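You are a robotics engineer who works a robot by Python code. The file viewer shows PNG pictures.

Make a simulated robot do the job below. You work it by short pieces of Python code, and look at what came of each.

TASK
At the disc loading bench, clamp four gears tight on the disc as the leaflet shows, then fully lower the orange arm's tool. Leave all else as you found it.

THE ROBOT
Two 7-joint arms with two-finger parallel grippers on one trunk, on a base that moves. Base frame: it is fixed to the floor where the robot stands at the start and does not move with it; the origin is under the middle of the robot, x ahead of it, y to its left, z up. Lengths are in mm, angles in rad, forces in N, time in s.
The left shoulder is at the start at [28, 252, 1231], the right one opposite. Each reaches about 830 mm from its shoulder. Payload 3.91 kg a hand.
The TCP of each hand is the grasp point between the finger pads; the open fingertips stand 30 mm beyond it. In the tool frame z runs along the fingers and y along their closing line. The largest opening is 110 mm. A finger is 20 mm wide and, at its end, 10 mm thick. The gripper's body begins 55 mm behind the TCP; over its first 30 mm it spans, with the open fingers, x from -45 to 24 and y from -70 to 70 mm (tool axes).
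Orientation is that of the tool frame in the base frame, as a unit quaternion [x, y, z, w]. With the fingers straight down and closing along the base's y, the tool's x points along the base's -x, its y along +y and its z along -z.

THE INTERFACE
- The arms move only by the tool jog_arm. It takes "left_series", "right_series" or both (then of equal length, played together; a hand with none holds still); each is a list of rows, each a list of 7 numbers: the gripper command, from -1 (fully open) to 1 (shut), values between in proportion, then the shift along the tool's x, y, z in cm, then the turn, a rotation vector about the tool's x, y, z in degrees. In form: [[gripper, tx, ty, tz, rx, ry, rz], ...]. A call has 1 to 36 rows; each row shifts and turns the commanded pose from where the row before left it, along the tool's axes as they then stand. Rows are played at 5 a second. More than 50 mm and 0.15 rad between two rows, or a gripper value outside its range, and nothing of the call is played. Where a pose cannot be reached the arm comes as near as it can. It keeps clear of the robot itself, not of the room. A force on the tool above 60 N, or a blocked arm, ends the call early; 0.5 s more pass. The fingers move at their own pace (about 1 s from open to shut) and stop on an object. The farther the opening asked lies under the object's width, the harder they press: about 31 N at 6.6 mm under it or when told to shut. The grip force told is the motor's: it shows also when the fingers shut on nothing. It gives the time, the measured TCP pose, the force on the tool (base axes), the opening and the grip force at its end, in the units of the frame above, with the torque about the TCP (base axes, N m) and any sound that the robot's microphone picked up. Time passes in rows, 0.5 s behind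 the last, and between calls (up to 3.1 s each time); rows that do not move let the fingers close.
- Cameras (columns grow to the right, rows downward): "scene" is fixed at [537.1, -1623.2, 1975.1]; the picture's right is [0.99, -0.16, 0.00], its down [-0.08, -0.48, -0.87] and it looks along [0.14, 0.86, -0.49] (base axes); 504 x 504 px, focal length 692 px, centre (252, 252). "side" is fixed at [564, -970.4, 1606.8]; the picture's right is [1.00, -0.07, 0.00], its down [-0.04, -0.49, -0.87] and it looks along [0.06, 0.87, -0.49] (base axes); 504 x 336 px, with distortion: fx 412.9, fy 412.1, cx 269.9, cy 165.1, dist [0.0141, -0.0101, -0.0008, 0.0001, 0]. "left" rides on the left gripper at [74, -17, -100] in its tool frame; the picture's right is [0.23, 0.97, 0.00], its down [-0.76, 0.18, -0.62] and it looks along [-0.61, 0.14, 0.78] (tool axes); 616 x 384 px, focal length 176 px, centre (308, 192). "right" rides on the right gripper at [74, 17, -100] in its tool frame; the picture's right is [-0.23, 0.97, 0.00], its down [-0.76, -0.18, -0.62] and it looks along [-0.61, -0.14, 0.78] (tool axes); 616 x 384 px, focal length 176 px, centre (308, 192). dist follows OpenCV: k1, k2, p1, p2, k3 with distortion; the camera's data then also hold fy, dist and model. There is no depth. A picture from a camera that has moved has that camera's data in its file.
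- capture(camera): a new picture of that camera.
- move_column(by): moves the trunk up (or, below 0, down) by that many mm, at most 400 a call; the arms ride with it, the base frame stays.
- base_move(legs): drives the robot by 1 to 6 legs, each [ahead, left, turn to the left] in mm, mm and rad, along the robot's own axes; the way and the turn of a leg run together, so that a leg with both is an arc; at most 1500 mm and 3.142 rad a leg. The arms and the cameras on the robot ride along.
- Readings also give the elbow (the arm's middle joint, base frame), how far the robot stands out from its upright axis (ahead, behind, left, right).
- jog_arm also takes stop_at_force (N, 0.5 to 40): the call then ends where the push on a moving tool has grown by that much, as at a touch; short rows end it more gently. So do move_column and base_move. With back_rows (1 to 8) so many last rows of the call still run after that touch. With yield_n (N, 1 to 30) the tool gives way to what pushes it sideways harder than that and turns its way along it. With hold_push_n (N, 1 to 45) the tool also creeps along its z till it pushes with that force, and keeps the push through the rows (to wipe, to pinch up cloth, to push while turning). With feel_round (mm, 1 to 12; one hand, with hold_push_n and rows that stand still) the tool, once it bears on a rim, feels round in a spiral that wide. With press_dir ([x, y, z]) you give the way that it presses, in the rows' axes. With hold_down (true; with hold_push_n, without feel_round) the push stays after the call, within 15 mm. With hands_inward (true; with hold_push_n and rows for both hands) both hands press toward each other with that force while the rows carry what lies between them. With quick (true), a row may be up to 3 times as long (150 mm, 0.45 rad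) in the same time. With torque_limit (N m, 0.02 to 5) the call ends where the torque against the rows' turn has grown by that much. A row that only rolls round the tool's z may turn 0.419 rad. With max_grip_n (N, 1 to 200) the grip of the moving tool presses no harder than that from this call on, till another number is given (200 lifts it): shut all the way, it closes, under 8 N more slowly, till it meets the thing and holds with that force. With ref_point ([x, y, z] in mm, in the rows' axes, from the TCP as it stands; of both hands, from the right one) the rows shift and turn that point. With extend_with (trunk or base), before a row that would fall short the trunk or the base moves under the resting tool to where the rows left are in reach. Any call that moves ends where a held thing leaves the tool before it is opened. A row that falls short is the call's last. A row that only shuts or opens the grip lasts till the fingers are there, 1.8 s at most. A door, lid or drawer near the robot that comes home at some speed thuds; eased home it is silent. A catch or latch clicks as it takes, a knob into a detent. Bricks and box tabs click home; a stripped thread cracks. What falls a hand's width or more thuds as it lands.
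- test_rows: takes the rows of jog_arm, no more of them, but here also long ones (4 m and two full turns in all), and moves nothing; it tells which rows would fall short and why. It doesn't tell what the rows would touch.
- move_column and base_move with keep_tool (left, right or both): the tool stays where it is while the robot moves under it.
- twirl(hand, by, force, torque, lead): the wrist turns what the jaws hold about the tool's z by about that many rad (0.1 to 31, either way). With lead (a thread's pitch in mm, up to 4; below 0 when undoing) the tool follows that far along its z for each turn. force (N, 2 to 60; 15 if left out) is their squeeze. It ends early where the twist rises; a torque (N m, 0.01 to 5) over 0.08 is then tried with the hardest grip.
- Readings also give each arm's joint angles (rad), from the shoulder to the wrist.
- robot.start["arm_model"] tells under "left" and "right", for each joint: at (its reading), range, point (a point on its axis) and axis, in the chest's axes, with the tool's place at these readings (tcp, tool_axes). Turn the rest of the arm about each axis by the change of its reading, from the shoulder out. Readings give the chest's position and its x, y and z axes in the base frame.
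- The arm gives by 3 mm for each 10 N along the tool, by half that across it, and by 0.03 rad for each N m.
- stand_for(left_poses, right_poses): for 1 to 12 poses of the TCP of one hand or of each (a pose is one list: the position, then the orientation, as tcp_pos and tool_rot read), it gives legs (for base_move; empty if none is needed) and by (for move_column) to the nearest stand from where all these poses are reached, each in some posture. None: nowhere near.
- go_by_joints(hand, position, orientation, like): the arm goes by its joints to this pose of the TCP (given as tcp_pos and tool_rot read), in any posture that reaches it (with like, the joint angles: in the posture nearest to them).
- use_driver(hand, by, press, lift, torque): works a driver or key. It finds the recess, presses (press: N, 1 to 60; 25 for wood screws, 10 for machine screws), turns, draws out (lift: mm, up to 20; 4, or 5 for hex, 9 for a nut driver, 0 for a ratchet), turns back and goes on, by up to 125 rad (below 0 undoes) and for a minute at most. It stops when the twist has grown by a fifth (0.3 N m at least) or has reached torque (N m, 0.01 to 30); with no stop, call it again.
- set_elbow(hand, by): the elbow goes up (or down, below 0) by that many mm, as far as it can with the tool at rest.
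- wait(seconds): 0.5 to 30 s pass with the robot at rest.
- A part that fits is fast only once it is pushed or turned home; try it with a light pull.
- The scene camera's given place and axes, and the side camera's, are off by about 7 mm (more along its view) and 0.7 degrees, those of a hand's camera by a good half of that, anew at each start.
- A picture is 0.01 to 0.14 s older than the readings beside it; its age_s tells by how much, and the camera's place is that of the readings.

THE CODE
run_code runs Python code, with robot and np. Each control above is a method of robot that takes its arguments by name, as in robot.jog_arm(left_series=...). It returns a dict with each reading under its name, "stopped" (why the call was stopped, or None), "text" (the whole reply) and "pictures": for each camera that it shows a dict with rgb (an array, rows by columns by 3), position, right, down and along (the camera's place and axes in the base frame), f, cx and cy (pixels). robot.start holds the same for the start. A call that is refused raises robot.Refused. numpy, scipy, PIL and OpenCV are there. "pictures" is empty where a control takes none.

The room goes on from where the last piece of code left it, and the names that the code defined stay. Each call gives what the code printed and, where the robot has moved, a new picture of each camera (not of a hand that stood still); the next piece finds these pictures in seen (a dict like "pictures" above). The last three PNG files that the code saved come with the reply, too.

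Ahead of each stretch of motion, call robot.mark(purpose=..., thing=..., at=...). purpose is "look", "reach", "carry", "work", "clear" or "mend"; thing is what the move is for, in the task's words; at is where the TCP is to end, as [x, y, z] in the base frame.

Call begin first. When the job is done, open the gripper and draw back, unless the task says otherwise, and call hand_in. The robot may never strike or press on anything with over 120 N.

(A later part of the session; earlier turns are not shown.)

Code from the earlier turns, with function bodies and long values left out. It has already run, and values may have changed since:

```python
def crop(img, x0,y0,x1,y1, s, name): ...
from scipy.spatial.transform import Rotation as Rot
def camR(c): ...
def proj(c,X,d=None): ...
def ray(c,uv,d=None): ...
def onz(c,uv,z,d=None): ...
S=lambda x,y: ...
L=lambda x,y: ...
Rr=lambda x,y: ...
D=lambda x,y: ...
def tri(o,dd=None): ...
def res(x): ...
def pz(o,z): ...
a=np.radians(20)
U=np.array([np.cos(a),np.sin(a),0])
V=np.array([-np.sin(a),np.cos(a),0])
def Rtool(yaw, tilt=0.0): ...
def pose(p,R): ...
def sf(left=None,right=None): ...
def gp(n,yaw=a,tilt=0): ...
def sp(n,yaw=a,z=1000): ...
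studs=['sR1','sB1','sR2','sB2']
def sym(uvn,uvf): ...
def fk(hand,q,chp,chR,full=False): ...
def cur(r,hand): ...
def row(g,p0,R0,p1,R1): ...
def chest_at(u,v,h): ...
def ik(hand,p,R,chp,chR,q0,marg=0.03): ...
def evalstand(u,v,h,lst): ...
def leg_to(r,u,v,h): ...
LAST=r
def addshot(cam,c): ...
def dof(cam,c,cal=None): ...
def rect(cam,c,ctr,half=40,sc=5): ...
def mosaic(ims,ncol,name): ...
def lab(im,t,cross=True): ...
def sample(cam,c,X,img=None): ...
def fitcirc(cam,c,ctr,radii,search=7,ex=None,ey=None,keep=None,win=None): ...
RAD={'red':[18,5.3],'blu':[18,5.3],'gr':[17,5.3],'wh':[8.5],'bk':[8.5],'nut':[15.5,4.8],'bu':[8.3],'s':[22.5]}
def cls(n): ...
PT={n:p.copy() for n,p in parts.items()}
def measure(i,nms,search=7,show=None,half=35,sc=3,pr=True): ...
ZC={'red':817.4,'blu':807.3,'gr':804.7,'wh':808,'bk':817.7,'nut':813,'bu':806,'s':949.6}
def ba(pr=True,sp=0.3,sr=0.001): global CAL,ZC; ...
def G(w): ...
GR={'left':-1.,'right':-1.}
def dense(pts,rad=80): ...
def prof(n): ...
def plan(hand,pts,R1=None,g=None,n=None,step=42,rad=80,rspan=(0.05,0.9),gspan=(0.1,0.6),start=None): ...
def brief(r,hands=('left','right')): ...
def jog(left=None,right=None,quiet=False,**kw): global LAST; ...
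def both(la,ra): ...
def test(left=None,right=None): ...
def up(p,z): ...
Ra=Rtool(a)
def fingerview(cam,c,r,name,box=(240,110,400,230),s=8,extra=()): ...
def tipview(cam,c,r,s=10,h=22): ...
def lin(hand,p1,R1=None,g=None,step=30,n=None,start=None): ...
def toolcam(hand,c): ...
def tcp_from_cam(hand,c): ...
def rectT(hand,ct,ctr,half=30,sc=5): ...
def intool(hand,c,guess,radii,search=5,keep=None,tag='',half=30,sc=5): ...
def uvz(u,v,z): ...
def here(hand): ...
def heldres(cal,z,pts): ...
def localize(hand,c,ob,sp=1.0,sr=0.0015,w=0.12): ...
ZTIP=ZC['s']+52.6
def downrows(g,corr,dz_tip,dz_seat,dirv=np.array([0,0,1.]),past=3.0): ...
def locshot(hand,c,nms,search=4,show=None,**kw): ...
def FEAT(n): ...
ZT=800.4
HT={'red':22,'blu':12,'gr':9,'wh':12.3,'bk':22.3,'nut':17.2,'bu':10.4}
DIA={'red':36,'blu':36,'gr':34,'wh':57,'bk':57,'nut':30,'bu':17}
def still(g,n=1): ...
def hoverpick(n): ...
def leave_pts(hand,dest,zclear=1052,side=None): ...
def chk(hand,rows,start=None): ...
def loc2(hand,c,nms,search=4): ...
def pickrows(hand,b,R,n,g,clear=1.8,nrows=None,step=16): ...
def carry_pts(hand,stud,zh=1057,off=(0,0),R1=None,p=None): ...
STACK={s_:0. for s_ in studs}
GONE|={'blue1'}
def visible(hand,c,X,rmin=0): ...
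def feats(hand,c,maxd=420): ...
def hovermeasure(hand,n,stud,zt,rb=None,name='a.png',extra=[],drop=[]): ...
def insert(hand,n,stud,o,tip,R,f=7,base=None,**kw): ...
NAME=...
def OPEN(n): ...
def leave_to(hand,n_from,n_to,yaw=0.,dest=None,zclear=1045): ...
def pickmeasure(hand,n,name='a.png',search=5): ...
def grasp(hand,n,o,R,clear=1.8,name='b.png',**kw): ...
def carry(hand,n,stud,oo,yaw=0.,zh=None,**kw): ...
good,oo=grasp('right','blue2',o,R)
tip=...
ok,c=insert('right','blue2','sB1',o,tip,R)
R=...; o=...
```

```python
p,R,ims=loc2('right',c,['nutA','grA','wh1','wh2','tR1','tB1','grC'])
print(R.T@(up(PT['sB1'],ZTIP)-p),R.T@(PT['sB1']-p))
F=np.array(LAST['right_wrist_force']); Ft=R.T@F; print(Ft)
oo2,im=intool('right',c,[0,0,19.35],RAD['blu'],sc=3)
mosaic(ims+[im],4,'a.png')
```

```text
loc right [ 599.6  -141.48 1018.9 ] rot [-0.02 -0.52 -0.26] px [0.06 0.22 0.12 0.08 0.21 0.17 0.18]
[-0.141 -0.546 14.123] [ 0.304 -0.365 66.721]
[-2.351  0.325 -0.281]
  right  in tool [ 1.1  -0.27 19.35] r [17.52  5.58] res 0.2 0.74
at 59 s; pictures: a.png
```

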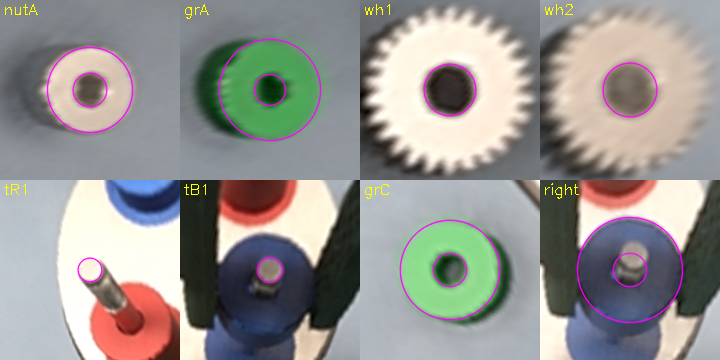

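```python
dv=R.T@[0,0,-1.]; D_=66.7-31.35
rows=[[1,-0.1,-0.01,0.1,0,0,0]]+[[1,*map(float,dv*d/10),0,0,0] for d in [3,4.5,5,5,5,5,4]+[1.2]*5]
robot.mark(purpose="carry",thing="blue spacer",at=up(PT['sB1'],983.5).tolist())
r=jog(right=rows,stop_at_force=9)
c=robot.capture(camera='right')['pictures']['right']; crop(c['rgb'],250,120,370,240,6,'b.png')
z=(here('right')[2]+tcp_from_cam('right',c)[0][2])/2; print(z)
if abs(z-983)<2.8:
    STACK['sB1']=12
    if leave_to('right','blue2','buD',0.): o,R=pickmeasure('right','buD')
```

```text
t 61.9 stopped None
  right [ 598.3 -142.1  982. ] rot [ 0.13 -0.09 -0.3 ] F [2.7, -0.2, 5.1] M [-0.05, -0.05, -0.01] w 34.0 gf 30.9 q [ 2.15  0.14 -1.52  1.74 -1.47  1.62 -1.54] elb [ 683. -438. 1154.]
  > right joints allow a turn about the tool's z of: [5.061, -1.396]
982.146753298242
right [[514, -338, 982], [514, -338, 998], [514, -339, 1030], [511, -364, 1058], [508, -404, 1058], [504, -444, 1053], [501, -483, 1044], [498, -521, 1033], [494, -560, 1023], [491, -599, 1012], [488, -637, 1002], [484, -676, 991], [481, -715, 980], [477, -753, 970], [474, -792, 959], [471, -829, 946], [469, -851, 913], [469, -852, 886], [469, -852, 873]]
test: every row is in reach
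t 66.7 stopped None
  right [ 732.9 -639.2  870.1] rot [-0.25  0.07  0.04] F [-0.2, 0.8, -1.0] M [0.03, 0.0, 0.01] w 35.4 gf 0.1 q [ 1.74  1.58 -1.46  2.04 -1.66  1.39 -2.67] elb [ 506. -840. 1116.]
  > right joints allow a turn about the tool's z of: [5.585, -0.349]
['nutB', 'grA', 'buD']
  loc right [ 733.89 -638.66  871.32] rot [-0.2   0.07 -0.04] px [0.12 0.12 0.39]
  right  in tool [ 1.88 -0.67 60.53] r [8.14 5.78] res 0.1 0.97
  model [ 2.25 -0.97 60.53]
at 67 s; pictures: scene, right, side, b.png, a.png
```

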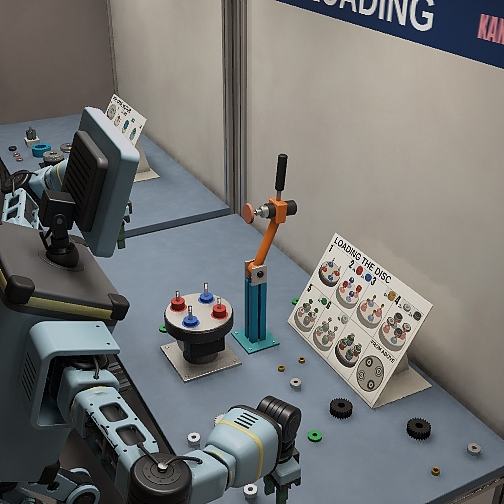

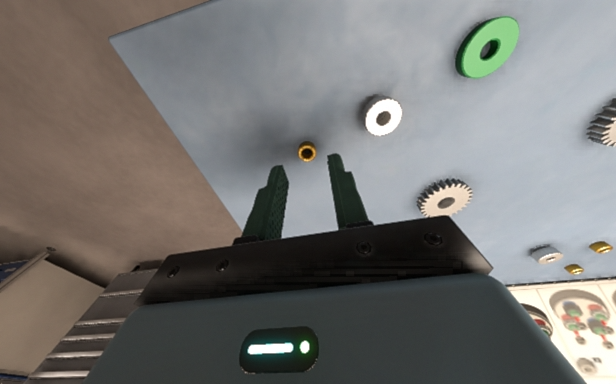

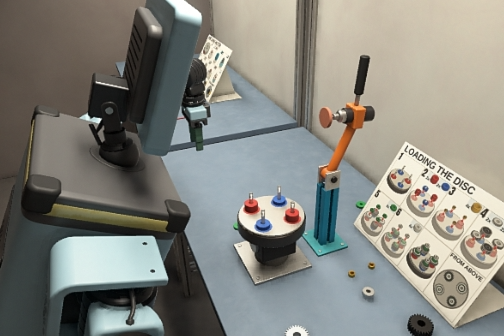

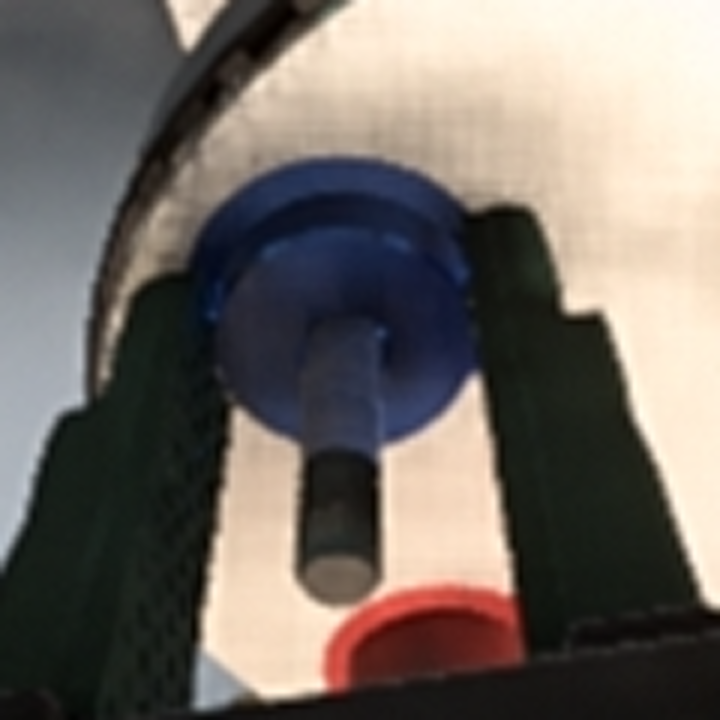

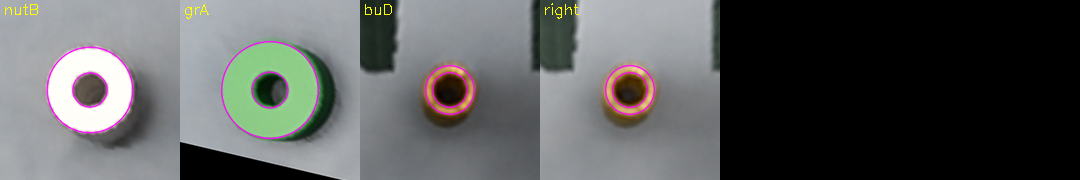

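```python
good,oo=grasp('right','buD',o,R,clear=2.0)
if good: o,tip,R,c=carry('right','buD','sB2',oo,zh=ZTIP+32+27,extra=['tB2'])
```

```text
t 68.8 stopped None
  right [ 730.9 -640.7  831.1] rot [-0.23 -0.04  0.04] F [0.4, 0.0, 0.1] M [0.03, 0.04, 0.02] w 16.5 gf 31.6 q [ 1.67  1.56 -1.5   2.01 -1.72  1.29 -2.66] elb [ 510. -836. 1113.]
  > right joints allow a turn about the tool's z of: [5.585, -0.349]
  loc right [ 732.9  -639.32  833.02] rot [-0.04  0.07  0.02] px [0.32 0.3 ]
  z readings [831.1 832.4] loc 833.0 planned 832.4 -> top in tool 21.9
  right  in tool [ 0.26 -0.48 21.91] r [8.17 5.98] res 0.22 0.76
right [[468, -852, 847], [469, -847, 879], [474, -824, 913], [481, -791, 936], [489, -755, 952], [497, -718, 968], [505, -681, 983], [513, -644, 999], [521, -607, 1015], [529, -570, 1030], [537, -533, 1045], [546, -495, 1058], [554, -456, 1066], [563, -416, 1070], [572, -377, 1069], [581, -337, 1068], [589, -297, 1066], [595, -270, 1064], [598, -257, 1064]]
test: every row is in reach
t 73.1 stopped None
  right [ 651.4  -36.9 1067. ] rot [0.09 0.13 0.15] F [-0.1, -0.4, 0.0] M [0.04, 0.01, -0.02] w 16.5 gf 31.6 q [ 2.29 -0.2  -1.46  1.01 -1.41  1.74 -1.91] elb [ 626. -342. 1202.]
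  > right joints allow a turn about the tool's z of: [2.443, -1.047]
['nutA', 'nutC', 'wh1', 'grC', 'tR1', 'tB1', 'tR2', 'tB2']
  loc right [ 651.28  -37.25 1067.91] rot [ 0.05 -0.01  0.09] px [0.03 0.2  0.05 0.08 0.26 0.08 0.14 0.27]
  right  in tool [ 0.17 -0.55 21.91] r [8.06 5.89] res 0.19 0.78
  tip in tool [ 1.58  0.28 63.12]
at 73 s; pictures: scene, right, side, b.png, a.png
```

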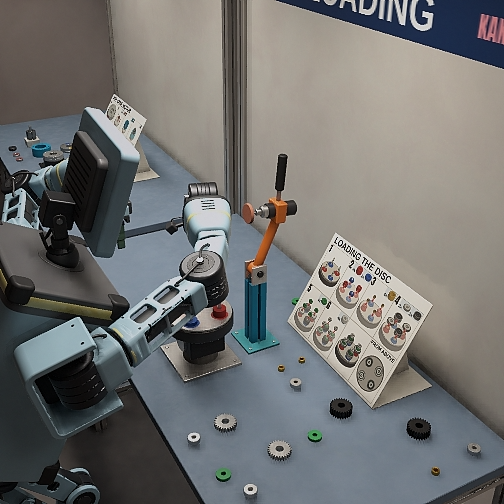

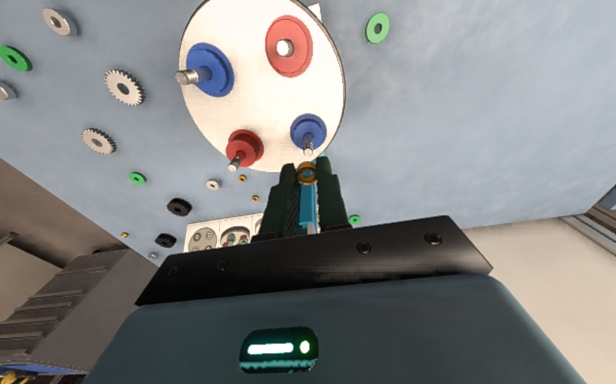

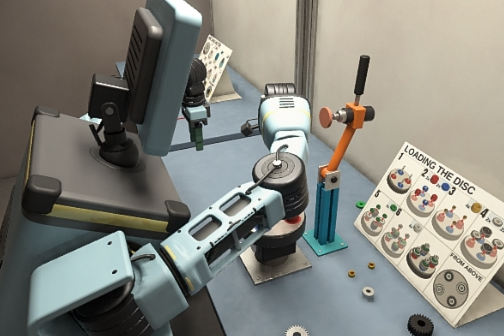

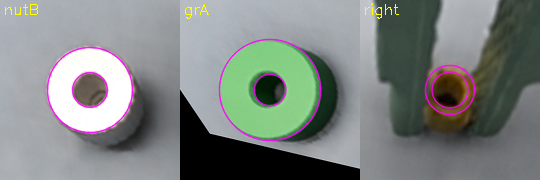

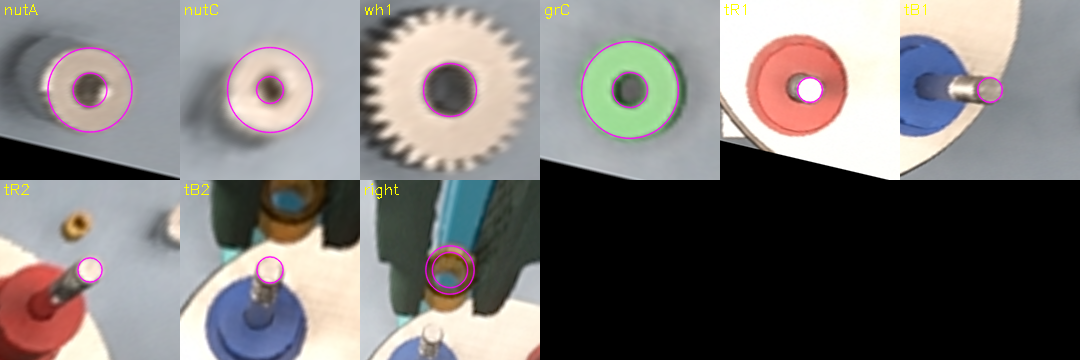

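```python
def segd(P_,A,B):
    A=np.array(A,float);B=np.array(B,float); t=np.clip((P_-A)@(B-A)/((B-A)@(B-A)),0,1); return np.linalg.norm(P_-(A+t[:,None]*(B-A)),axis=1)
def obst(X):
    """clearance of points (base frame) to fixed things"""
    Q=np.c_[X@U,X@V,X[:,2]]; d={}
    d['post']=segd(Q,[737,-299,800],[737,-299,1005])-36
    d['arm']=np.minimum(segd(Q,[737,-299,1005],[785,-299,1200])-16,segd(Q,[785,-299,1200],[803,-299,1345])-24)
    d['tool']=segd(Q,[715,-299,1205],[820,-299,1205])-30
    r=np.hypot(Q[:,0]-556,Q[:,1]+299)-97; d['disc']=np.hypot(np.maximum(r,0),np.maximum(Q[:,2]-952,0))
    # leaflet: slanted board
    s=np.clip((Q[:,0]-848)*0.49+(Q[:,2]-800)*0.872,0,305); vv=np.clip(Q[:,1],-695,-270)
    d['leaf']=np.linalg.norm(Q-np.c_[848+0.49*s,vv,800+0.872*s],axis=1)
    return d
def handpts(w=50):
    pts=[[x,y,z] for x in(-45,-10,24) for y in(-70,-35,0,35,70) for z in(-55,-85)]
    pts+=[[60*np.cos(t),62*np.sin(t),z] for t in np.linspace(0,6.28,12) for z in(-110,-150,-190,-230)]
    pts+=[[x,y,z] for x in(60,100) for y in(-45,0,45) for z in(-88,-125)]
    return np.array(pts,float)
def clearance(hand,rows,start=None):
    p,R=cur(LAST,hand) if start is None else start; best={}
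    for x in rows:
        p=p+R@np.array(x[1:4])*10; R=R@Rot.from_rotvec(np.radians(x[4:7])).as_matrix()
        for k,v in obst(p+handpts()@R.T).items(): best[k]=min(best.get(k,1e9),v.min())
    print('  clearance',{k:int(v) for k,v in best.items()}); return min(best.values())
_lp=leave_pts
def leave_pts(hand,dest,zclear=1052,side=None):
    p=here(hand)
    if dest@U>660 and dest@V>-700 and hand=='right':
        via=uvz(min(max(p@U,590),605),-455,zclear+8)
        return [up(p,zclear+18),via,up(dest,min(dest[2]+95,zclear)),np.array(dest)]
    return _lp(hand,dest,zclear,side)
_cp=carry_pts
def carry_pts(hand,stud,zh=1057,off=(0,0),R1=None,p=None):
    p=here(hand) if p is None else p; R1=Ra if R1 is None else R1
    t=up(PT[stud],zh)-R1@np.r_[off,0]
    if p@U>660 and p@V>-700 and hand=='right':
        return [up(p,990),uvz(min(max(t@U,570),605),-465,zh+10),t]
    return _cp(hand,stud,zh,off,R1,p)
_test=test
def test(left=None,right=None):
    ok=True
    for h,x in(('left',left),('right',right)):
        if x is not None: ok&=clearance(h,x)>12
    return _test(left,right) and ok
ok,c=insert('right','buD','sB2',o,tip,R,f=8)
crop(c['rgb'],250,120,370,240,6,'b.png')
if ok:
    if leave_to('right','buD','buA',0.25): o,R=pickmeasure('right','buA')
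```

```text
t 76.3 stopped stopped in row 14 (right hand): the force on the tool changed by as much as was asked; the commanded pose now lies on the row's line, as far along as the tool got
  right [ 648.4  -36.9 1017.8] rot [0.11 0.02 0.15] F [2.7, -0.4, 0.3] M [-0.01, -0.08, -0.03] w 16.5 gf 30.7 q [ 2.21 -0.17 -1.51  1.09 -1.45  1.67 -1.87] elb [ 636. -342. 1176.]
  > right joints allow a turn about the tool's z of: [4.887, -1.047]
  > stopped in row 14 (right hand): the force on the tool changed by as much as was asked; the commanded pose now lies on the row's line, as far along as the tool got
  z 1018.5 expected 996.5 rows 22
at 76 s; pictures: scene, right, side, b.png
```

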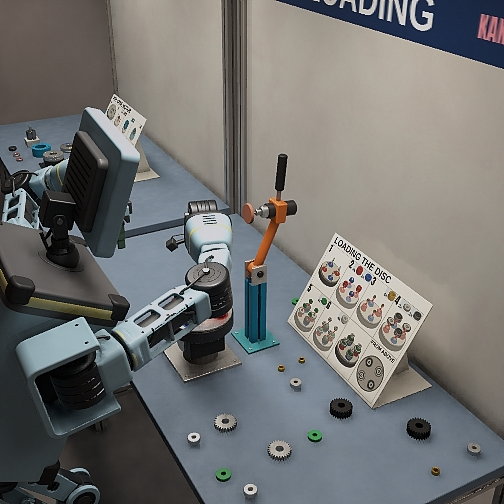

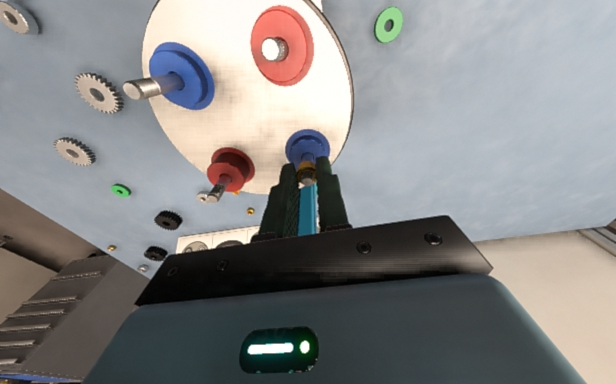

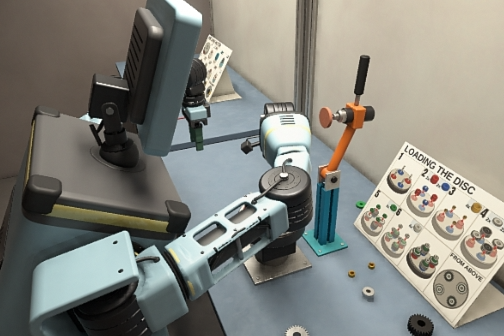

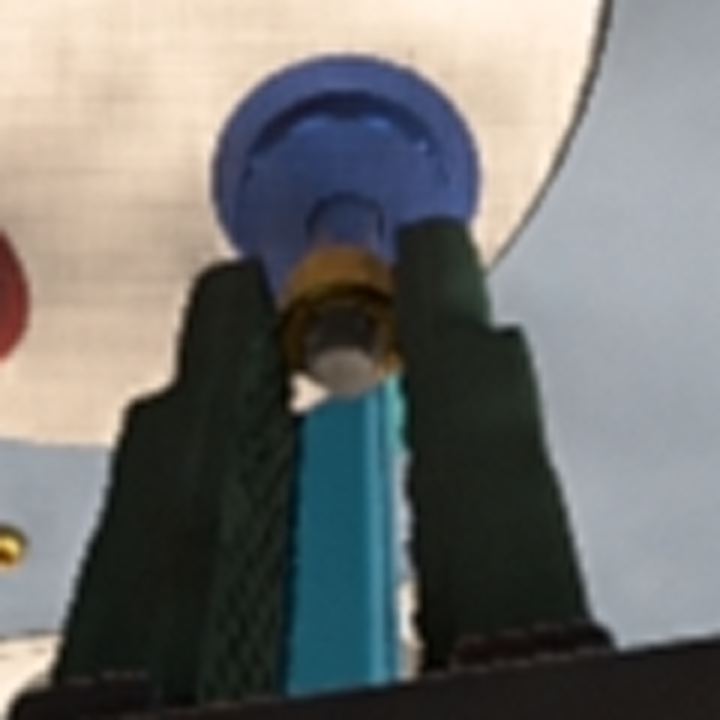

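```python
p1,R1_,ims=loc2('right',c,['wh1','wh2','tR1','tB1','tR2','tB2','grC','sB2'])
print('stud in tool: tip',R1_.T@(up(PT['sB2'],ZTIP)-p1),'foot',R1_.T@(PT['sB2']-p1))
oo2,im=intool('right',c,[0,0,32.0],[8.4],keep=lambda th:np.abs(th-1.5*np.pi)<0.9,search=2,sc=3)
mosaic(ims+[im],5,'a.png')
print('planned shift',R@np.r_[tip[:2]-o[:2],0],'real',p1-np.array([651.28,-37.25,1067.91]))
print(LAST['chest position'],LAST['chest axes'])
```

```text
loc right [ 650.22  -36.85 1018.96] rot [ 0.06 -0.05  0.11] px [0.14 0.06 0.12 0.12 0.24 0.14 0.31 0.35]
stud in tool: tip [ 0.699 -0.42  14.181] foot [ 0.764 -0.455 66.781]
  right  in tool [ 1.7  -0.51 32.  ] r [7.85] res 0.09 1.0
planned shift [-1.607  0.301 -0.   ] real [ -1.061   0.4   -48.946]
[261.8, -304.5, 1132.6] [[0.8283, 0.3053, -0.4697], [-0.3458, 0.9383, 0.0001], [0.4407, 0.1624, 0.8828]]
at 76 s; pictures: a.png
```

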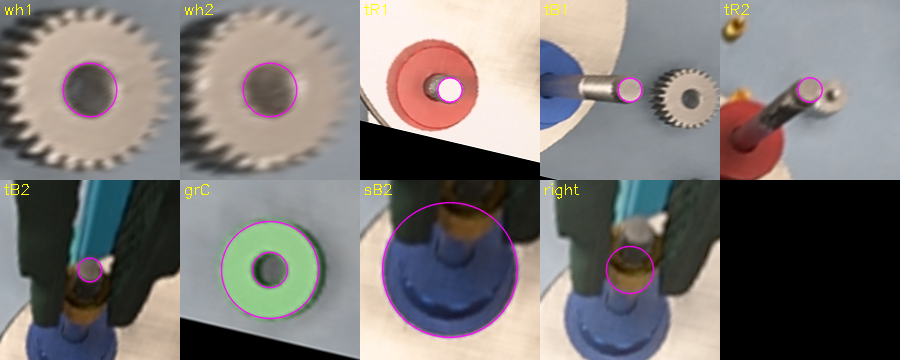

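```python
dv=R1_.T@[0,0,-1.]
rows=[[1,-0.1,0.0,0.05,0,0,0]]+[[1,*map(float,dv*d/10),0,0,0] for d in [2,4,5,5,4]+[1.2]*4]
robot.mark(purpose="carry",thing="brass bush",at=up(PT['sB2'],996.5).tolist())
r=jog(right=rows,stop_at_force=10)
c=robot.capture(camera='right')['pictures']['right']; crop(c['rgb'],250,120,370,240,6,'b.png')
z=(here('right')[2]+tcp_from_cam('right',c)[0][2])/2; print(z)
p1,R1_,ims=loc2('right',c,['wh1','wh2','tB1','tR2','tB2','sB2']); print(R1_.T@(up(PT['sB2'],ZC['s']+12)-p1))
if abs(z-996)<2.8:
    if leave_to('right','buD','buA',0.25): o,R=pickmeasure('right','buA')
```

```text
t 78.6 stopped None
  right [649.6 -36.8 995.2] rot [0.09 0.13 0.15] F [0.2, 0.9, 1.3] M [-0.01, 0.02, 0.01] w 16.5 gf 31.2 q [ 2.17 -0.17 -1.53  1.1  -1.48  1.64 -1.86] elb [ 639. -344. 1160.]
  > right joints allow a turn about the tool's z of: [4.887, -1.047]
994.827339709331
  loc right [650.6  -36.94 995.01] rot [0.04 0.06 0.15] px [0.03 0.11 0.02 0.2  0.18 0.25]
[ 0.986 -0.228 30.831]
right [[598, -257, 995], [598, -257, 1012], [598, -263, 1045], [598, -299, 1061], [598, -341, 1059], [598, -383, 1057], [599, -425, 1054], [621, -453, 1037], [656, -453, 1013], [690, -453, 989], [715, -452, 956], [721, -452, 915], [721, -452, 887], [721, -452, 873]]
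  clearance {'post': 38, 'arm': 58, 'tool': 32, 'disc': 49, 'leaf': 119}
test: every row is in reach
t 82.1 stopped None
  right [ 831.  -178.3  871.2] rot [-0.11 -0.02 14.55] F [-0.2, 0.5, -0.3] M [0.0, 0.0, 0.0] w 35.5 gf 0.1 q [ 1.95  0.18 -1.57  1.   -1.65  1.5  -2.57] elb [ 688. -449. 1086.]
  > right joints allow a turn about the tool's z of: [5.585, -0.349]
['nutC', 'bk1', 'buA']
  loc right [ 832.26 -176.85  873.24] rot [-0.05 -0.08 14.7 ] px [0.26 0.06 0.51]
  right  in tool [ 0.09 -0.95 62.44] r [8.3  5.87] res 0.1 0.92
  model [ 0.58 -0.74 62.44]
at 82 s; pictures: scene, right, side, b.png, a.png
```

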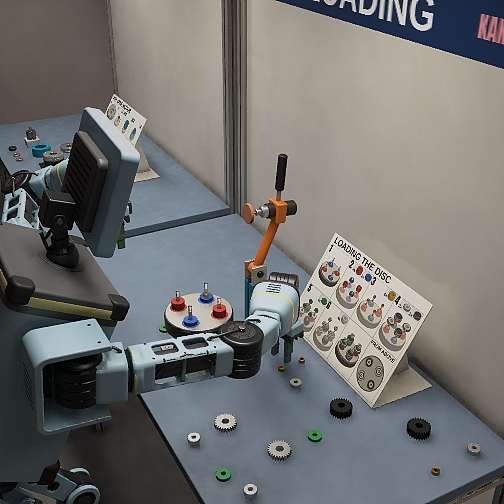

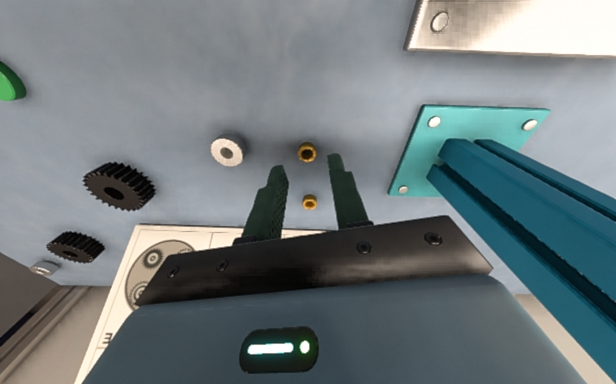

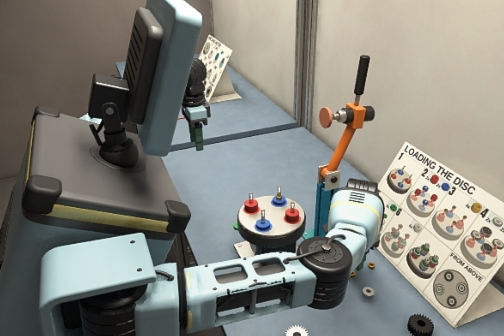

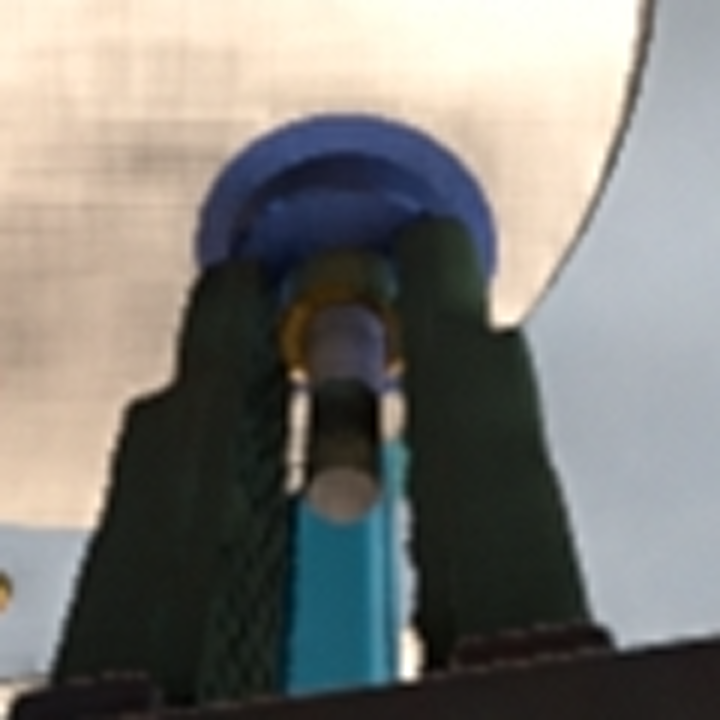

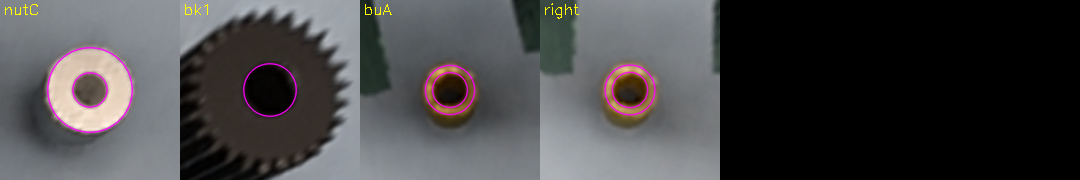

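```python
HT['bu']=11.4; ZC['bu']=ZT+11.4; ZSEAT=951.2
def insert(hand,n,stud,o,tip,R,f=12,base=None,**kw):
    h=HT[cls(n)]; zb=o[2]+h; base=STACK[stud] if base is None else base
    dzt=tip[2]-zb; dzs=dzt+ZTIP-ZSEAT-base
    rows=downrows(GR[hand],tip[:2]-o[:2],dzt,dzs,R.T@[0,0,-1.],past=1.5)
    zexp=ZSEAT+base+zb
    robot.mark(purpose="carry",thing=NAME[cls(n)],at=up(PT[stud],zexp).tolist())
    r=jog(**{hand:rows},stop_at_force=f,**kw)
    c=robot.capture(camera=hand)['pictures'][hand]
    z=(here(hand)[2]+(1.1 if hand=='right' else 0)+tcp_from_cam(hand,c)[0][2])/2
    print('  z',round(z,1),'expected',round(zexp,1),'rows',len(rows))
    return abs(z-zexp)<2.2,c
def bottomarc(hand,c,n,o,r,span=0.9):
    return intool(hand,c,[o[0],o[1],o[2]+HT[cls(n)]-0.4],[r],keep=lambda th:np.abs(th-1.5*np.pi)<span,search=1.5,sc=3,tag='bottom')
for n in ('buA','buB','buC'): PT[n][2]=ZC['bu']
cA=robot.capture(camera='right')['pictures']['right']
o,R=pickmeasure('right','buA')
good,oo=grasp('right','buA',o,R,clear=2.8)
if good:
    o,tip,R,c=carry('right','buA','sR2',oo,zh=ZTIP+32+27,extra=['tR2'])
    ob,im=bottomarc('right',c,'buA',o,8.6)
```

```text
['nutC', 'bk1', 'buA']
  loc right [ 832.37 -176.83  873.27] rot [-0.03 -0.07 14.69] px [0.16 0.04 0.14]
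  right  in tool [ 0.56 -0.85 61.47] r [8.25 5.82] res 0.11 0.92
  model [ 0.68 -0.71 61.47]
t 84.1 stopped None
  right [ 830.7 -178.2  831.8] rot [-0.11 -0.02 14.55] F [-0.2, -0.6, 0.6] M [0.04, 0.01, -0.02] w 16.3 gf 31.3 q [ 1.89  0.16 -1.59  0.96 -1.68  1.44 -2.58] elb [ 682. -448. 1066.]
  > right joints allow a turn about the tool's z of: [5.585, -0.349]
  z readings [831.8 832.7] loc 832.2 planned 833.1999999999999 -> top in tool 20.9
  right  in tool [-1.18  0.12 20.92] r [7.68 5.74] res 0.19 0.81
right [[720, -452, 849], [720, -452, 882], [718, -452, 924], [709, -453, 965], [690, -455, 1002], [660, -458, 1030], [626, -453, 1053], [602, -422, 1066], [596, -381, 1067], [596, -353, 1065], [596, -339, 1064]]
  clearance {'post': 37, 'arm': 59, 'tool': 36, 'disc': 48, 'leaf': 109}
test: every row is in reach
t 86.7 stopped None
  right [ 678.7 -115.3 1064.2] rot [ 0.3   0.29 -0.19] F [0.4, 0.7, 0.2] M [-0.03, -0.02, -0.01] w 16.3 gf 31.1 q [ 2.26  0.08 -1.43  1.34 -1.41  1.76 -1.84] elb [ 672. -418. 1189.]
  > right joints allow a turn about the tool's z of: [5.236, -1.047]
['nutA', 'grA', 'grB', 'wh1', 'wh2', 'bk1', 'tR1', 'tB1', 'tB2', 'tR2']
  loc right [ 678.07 -114.78 1064.27] rot [ 0.22  0.29 -0.08] px [0.37 0.09 0.09 0.06 0.04 0.05 0.02 0.03 0.11 0.12]
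  right  in tool [-0.94 -0.28 20.92] r [8.06 6.01] res 0.13 0.75
  tip in tool [ 0.56  0.2  59.49]
  right bottom in tool [-1.04 -0.37 31.92] r [8.51] res 0.05 1.0
at 87 s; pictures: scene, right, side, b.png, a.png
```

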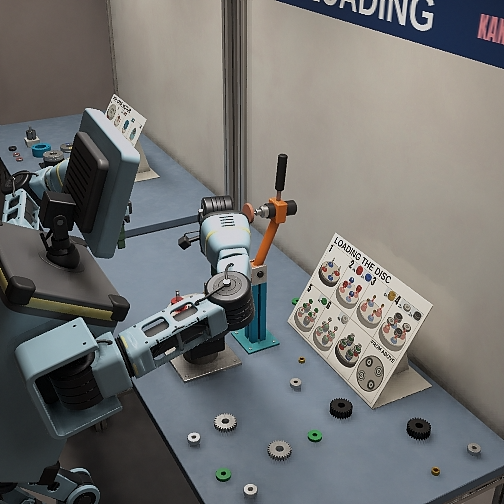

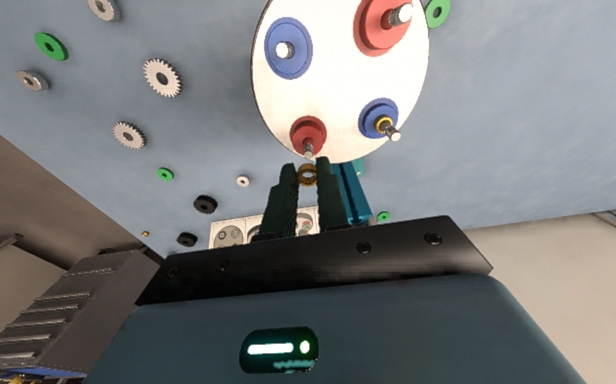

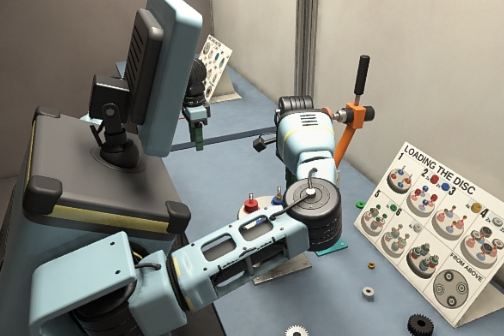

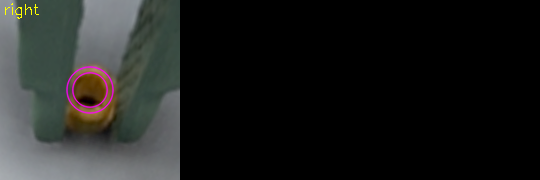

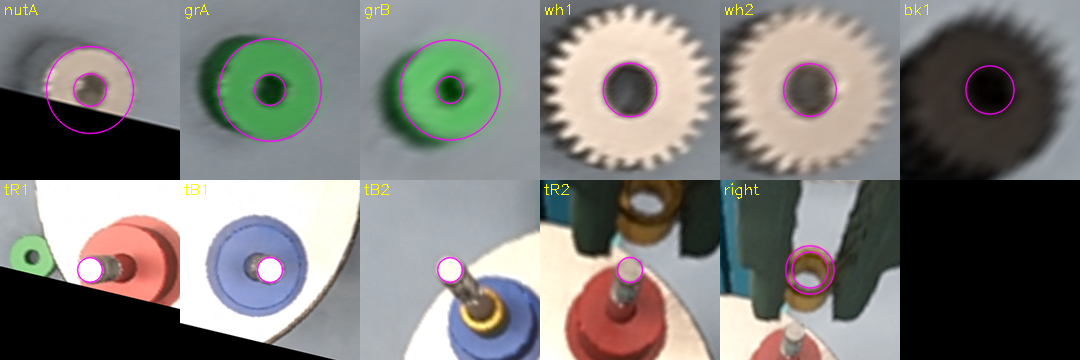

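```python
o[:2]=(o[:2]+ob[:2])/2
ok,c=insert('right','buA','sR2',o,tip,R)
crop(c['rgb'],250,120,370,240,6,'b.png')
for n in PT: print(n,round(PT[n]@U),round(PT[n]@V),end='; ')
print()
def evalstand(u,v,h,lst):
    c_,C=chest_at(u,v,h); c_=c_+[0,0,3]
    for hand,n,yaw,z in lst:
        q,e=ik(hand,up(PT[n],z),Rtool(a+yaw),c_,C,np.array([2.1,0.5,-1.5,1.4,-1.5,1.5,-2.0]))
        o_=fk(hand,q,c_,C,True)
        print(hand,n,z,round(e,1),q.round(2),'elb',round(o_[2][3]@U),round(o_[2][3]@V),round(o_[2][3][2]),'d',round(np.linalg.norm(o_[2][5]-o_[2][1])))
evalstand(170,-490,a+0.2,[('right',n,y,z) for n,y,z in [('buB',0.2,832),('buC',-0.4,832),('bk2',-0.4,832),('bk1',0,832),('wh1',0,832),('wh1',0,930),('wh2',0,832),('wh2',0,930),('grB',0,832)]+[(s_,0.2,1065) for s_ in studs]]+[('left','grC',0,832),('left','sR1',0,1060)])
```

```text
t 90.4 stopped None
  right [ 675.7 -114.2 1004.3] rot [-0.04  0.23 -0.08] F [0.0, 0.3, 1.3] M [0.04, -0.02, 0.01] w 16.3 gf 30.4 q [ 2.18  0.09 -1.51  1.41 -1.46  1.66 -1.82] elb [ 678. -423. 1165.]
  > right joints allow a turn about the tool's z of: [4.887, -1.047]
  z 1005.3 expected 1005.5 rows 17
nutA 407 -585; nutB 450 -783; nutC 720 -528; grA 422 -709; grB 664 -705; grD 931 -195; red1 563 -808; blue1 671 -813; blue2 641 -888; wh1 498 -567; wh2 566 -707; bk1 769 -661; buA 721 -452; buB 788 -447; nutD 957 -919; bk2 889 -807; buC 839 -924; buD 469 -852; red2 720 -116; grC 519 -133; sR1 516 -257; sB1 515 -339; sR2 597 -339; sB2 598 -257; 
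right buB 832 0.0 [ 1.93  0.21 -1.65  1.07 -1.64  1.41 -2.28] elb 615 -698 1074 d 582
right buC 832 0.0 [ 1.88  0.99 -1.6   0.95 -1.55  1.37 -2.59] elb 537 -940 1083 d 597
right bk2 832 0.0 [ 1.9   0.69 -1.59  0.75 -1.57  1.39 -2.48] elb 589 -855 1076 d 617
right bk1 832 0.0 [ 1.92  0.81 -1.66  1.56 -1.67  1.38 -2.18] elb 572 -891 1084 d 497
right wh1 832 0.0 [ 1.8   0.72 -1.7   2.43 -1.93  1.52 -1.21] elb 580 -864 1047 d 281
right wh1 930 1.2 [ 2.29  0.7  -1.8   2.48 -1.53  1.39 -1.18] elb 587 -857 1176 d 265
right wh2 832 0.0 [ 1.86  1.23 -1.72  2.37 -1.87  1.38 -1.77] elb 478 -995 1089 d 298
right wh2 930 0.0 [ 2.05  1.27 -1.57  2.43 -1.58  1.57 -1.78] elb 472 -1000 1120 d 281
right grB 832 0.0 [ 1.9   1.1  -1.69  2.02 -1.75  1.37 -2.  ] elb 513 -966 1089 d 391
right sR1 1065 0.0 [ 2.34 -0.23 -1.45  1.35 -1.32  1.69 -1.52] elb 562 -559 1213 d 537
right sB1 1065 0.0 [ 2.36  0.01 -1.45  1.7  -1.26  1.65 -1.42] elb 592 -635 1221 d 467
right sR2 1065 0.0 [ 2.31  0.04 -1.46  1.49 -1.33  1.71 -1.67] elb 599 -644 1207 d 512
right sB2 1065 0.0 [ 2.31 -0.23 -1.46  1.11 -1.38  1.72 -1.78] elb 566 -560 1203 d 576
left grC 832 0.0 [ 1.91  1.08 -1.72  2.14 -1.79  1.37 -2.26] elb 307 80 1089 d 361
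left sR1 1060 0.0 [ 2.3   0.74 -1.41  2.16 -1.24  1.74 -1.88] elb 396 21 1189 d 355
at 90 s; pictures: scene, right, side, b.png
```

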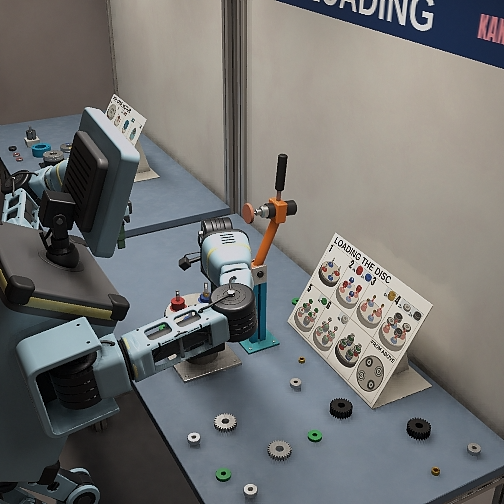

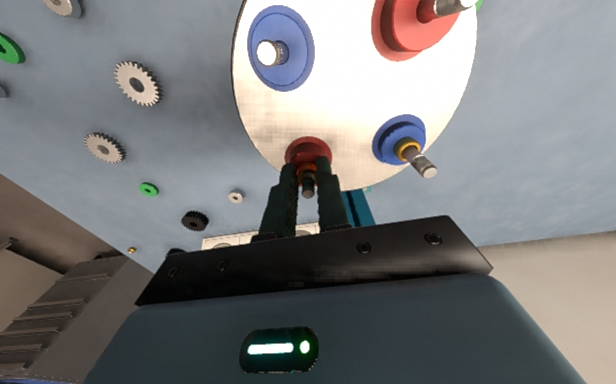

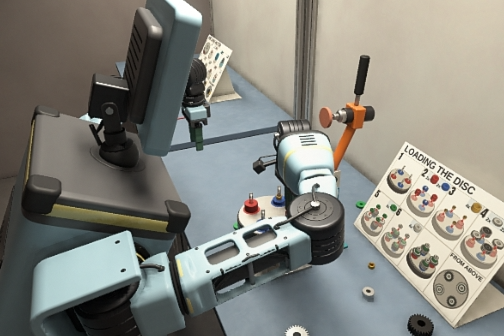

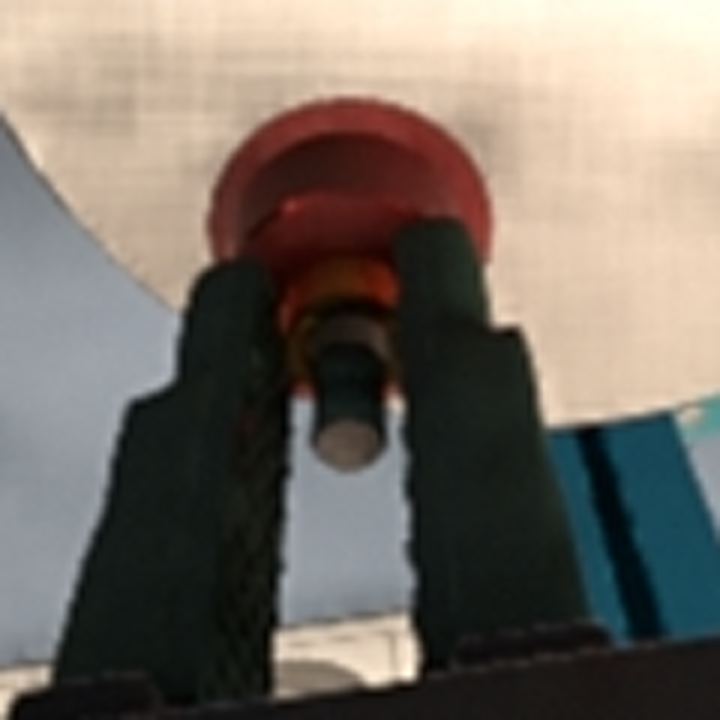

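```python
def basepose(r):
    x,y,_=r['robot x, y, heading']; ya=np.array(r['chest axes'])[1]
    return np.array([x,y,0.]),r['robot x, y, heading'][2]
def premove(X,u,v,h):
    b,th=basepose(LAST); loc=Rot.from_euler('z',-h).apply(np.array(X)-uvz(u,v,0))
    return b+Rot.from_euler('z',th).apply(loc), h-th
def leg_to(r,u,v,h):
    b,th=basepose(r); d=(uvz(u,v,0)-b)[:2]; dth=h-th
    ang=-(th+dth/2); c_,s_=np.cos(ang),np.sin(ang)
    l=np.array([c_*d[0]-s_*d[1],s_*d[0]+c_*d[1]])/np.sinc(dth/2/np.pi)
    return [float(l[0]),float(l[1]),float(dth)]
def drive(u,v,h):
    global LAST
    r=robot.base_move(legs=[leg_to(LAST,u,v,h)]); LAST=r; brief(r); b,th=basepose(r); print('  base',round(b@U),round(b@V),round(th-a,3)); return r
F1=(166,-497,a+0.2)
dest,dth=premove(up(PT['buB'],884),*F1); print(dest@U,dest@V,dth)
if leave_to('right','buA','buB',0.22-dth,dest=dest):
    drive(*F1)
    o,R=pickmeasure('right','buB',search=7)
```

```text
712.9820627720754 -446.16307396148744 0.19206585039886592
right [[596, -338, 1004], [596, -338, 1020], [596, -348, 1050], [596, -386, 1059], [597, -425, 1055], [619, -451, 1039], [653, -451, 1017], [686, -448, 995], [708, -447, 963], [713, -446, 924], [713, -446, 897], [713, -446, 884]]
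  clearance {'post': 42, 'arm': 60, 'tool': 34, 'disc': 29, 'leaf': 144}
test: every row is in reach
t 93.5 stopped None
  right [ 823.4 -177.8  883.7] rot [-0.07 -0.25  1.56] F [0.7, 0.1, -0.4] M [0.03, 0.0, -0.01] w 34.4 gf 0.0 q [ 1.97  0.2  -1.57  1.06 -1.64  1.51 -2.3 ] elb [ 691. -458. 1096.]
  > right joints allow a turn about the tool's z of: [5.236, -0.698]
t 95.4 stopped None
  left [ 441.2   74.2 1079.8] rot [ 0.09  0.13 10.74] F [0.6, 0.6, 0.9] M [-0.03, 0.06, -0.02] w 51.7 gf 0.0 q [ 2.49  1.36 -1.52  2.23 -1.2   1.89 -2.22] elb [ 165.  156. 1166.]
  right [ 895.3 -156.2  884.3] rot [ 0.04 -0.23 12.41] F [0.2, -0.6, 0.1] M [0.0, -0.06, 0.04] w 34.4 gf 0.1 q [ 1.97  0.2  -1.57  1.06 -1.64  1.51 -2.3 ] elb [ 815. -454. 1094.]
  base 170 -498 0.19
['nutC', 'bk1', 'buB']
  loc right [ 895.8  -155.16  884.9 ] rot [-0.05 -0.27 12.56] px [0.2  0.02 0.24]
  right  in tool [-0.57  4.7  73.09] r [8.19 5.82] res 0.12 0.94
  model [-0.36  4.97 73.09]
at 95 s; pictures: scene, right, left, side, a.png
```

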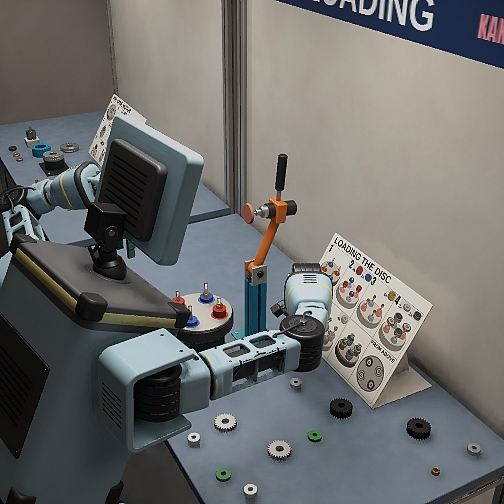

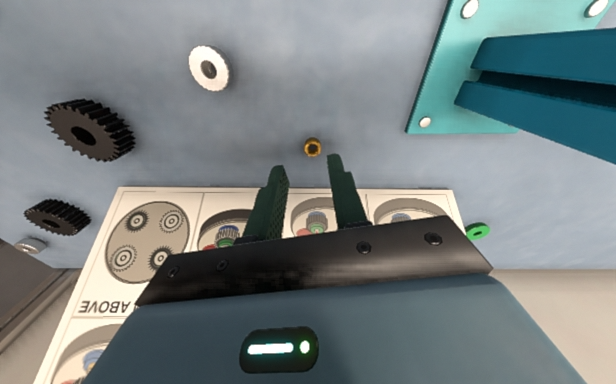

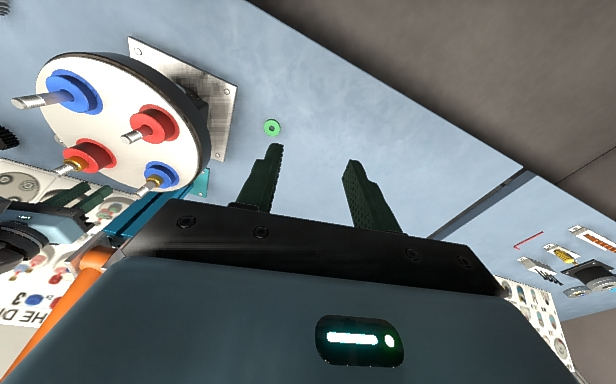

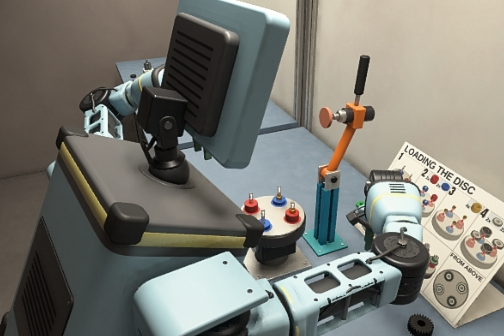

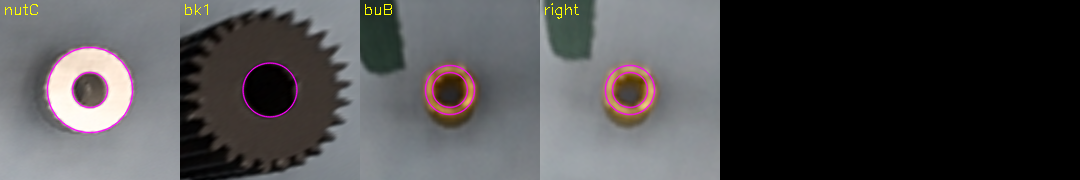

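```python
def carry(hand,n,stud,oo,yaw=0.,zh=None,other=None,**kw):
    zh=ZTIP+oo[2]+HT[cls(n)]+19 if zh is None else zh; R1=Rtool(a+yaw)
    args=dict(pts=carry_pts(hand,stud,zh,off=oo[:2],R1=R1),R1=R1,rad=90,rspan=(0.12,0.85))
    k={hand:plan(hand,**args)}; oh='left' if hand=='right' else 'right'
    if other is not None:
        x=plan(oh,**other)
        if len(x)>len(k[hand]): k[hand]=plan(hand,n=len(x),**args)
        k[oh]=x+still(x[-1][0],len(k[hand])-len(x))
    for h in k: chk(h,k[h])
    if not test(**k): return None
    robot.mark(purpose="carry",thing=NAME[cls(n)],at=up(PT[stud],ZSEAT+STACK[stud]+oo[2]+HT[cls(n)]).tolist())
    r=jog(**k)
    return hovermeasure(hand,n,stud,oo[2],**kw)
good,oo=grasp('right','buB',o,R,clear=2.8)
if good:
    o,tip,R,c=carry('right','buB','sR1',oo,yaw=0.1,zh=ZTIP+32+27,extra=['tR1'],other=dict(pts=[uvz(605,15,1010)],R1=Rtool(a+0.5),step=30))
    ob,im=bottomarc('right',c,'buB',o,8.6)
```

```text
t 97.7 stopped None
  right [ 894.1 -152.5  831.5] rot [ 0.04 -0.23 12.41] F [-0.5, -0.6, -1.2] M [0.0, 0.0, -0.01] w 16.4 gf 30.5 q [ 1.89  0.17 -1.6   1.   -1.68  1.43 -2.32] elb [ 810. -449. 1065.]
  > right joints allow a turn about the tool's z of: [5.411, -0.698]
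  z readings [831.5 832.4] loc 832.0 planned 833.1999999999999 -> top in tool 20.8
  right  in tool [-0.58 -0.31 20.78] r [8.03 6.06] res 0.11 0.73
right [[788, -449, 847], [788, -449, 879], [787, -449, 918], [778, -450, 956], [756, -451, 989], [725, -454, 1013], [689, -456, 1028], [652, -459, 1042], [615, -456, 1056], [582, -439, 1066], [558, -408, 1070], [545, -371, 1069], [535, -333, 1067], [525, -295, 1066], [519, -269, 1064], [515, -257, 1064]]
left [[451, -77, 1076], [469, -66, 1068], [492, -53, 1058], [514, -39, 1049], [537, -26, 1039], [560, -12, 1029], [582, 1, 1020], [597, 10, 1013], [605, 15, 1010], [605, 15, 1010], [605, 15, 1010], [605, 15, 1010], [605, 15, 1010], [605, 15, 1010], [605, 15, 1010], [605, 15, 1010]]
  clearance {'post': 239, 'arm': 254, 'tool': 227, 'disc': 175, 'leaf': 370}
  clearance {'post': 51, 'arm': 61, 'tool': 60, 'disc': 81, 'leaf': 51}
test: right hand would fall short: row 15, 16 (row 15: the arm would meet the robot's body; short by 9.0 mm and 0.0 rad; the last pose is in reach with the trunk moved by 100.0 mm; with extend_with the robot looks for a place from which the rows are in reach)
Traceback (most recent call last):
  File "code44", line 17, in <module>
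    o,tip,R,c=carry('right','buB','sR1',oo,yaw=0.1,zh=ZTIP+32+27,extra=['tR1'],other=dict(pts=[uvz(605,15,1010)],R1=Rtool(a+0.5),step=30))
    ^^^^^^^^^
TypeError: cannot unpack non-iterable NoneType object
at 98 s; pictures: scene, right, side, b.png
```

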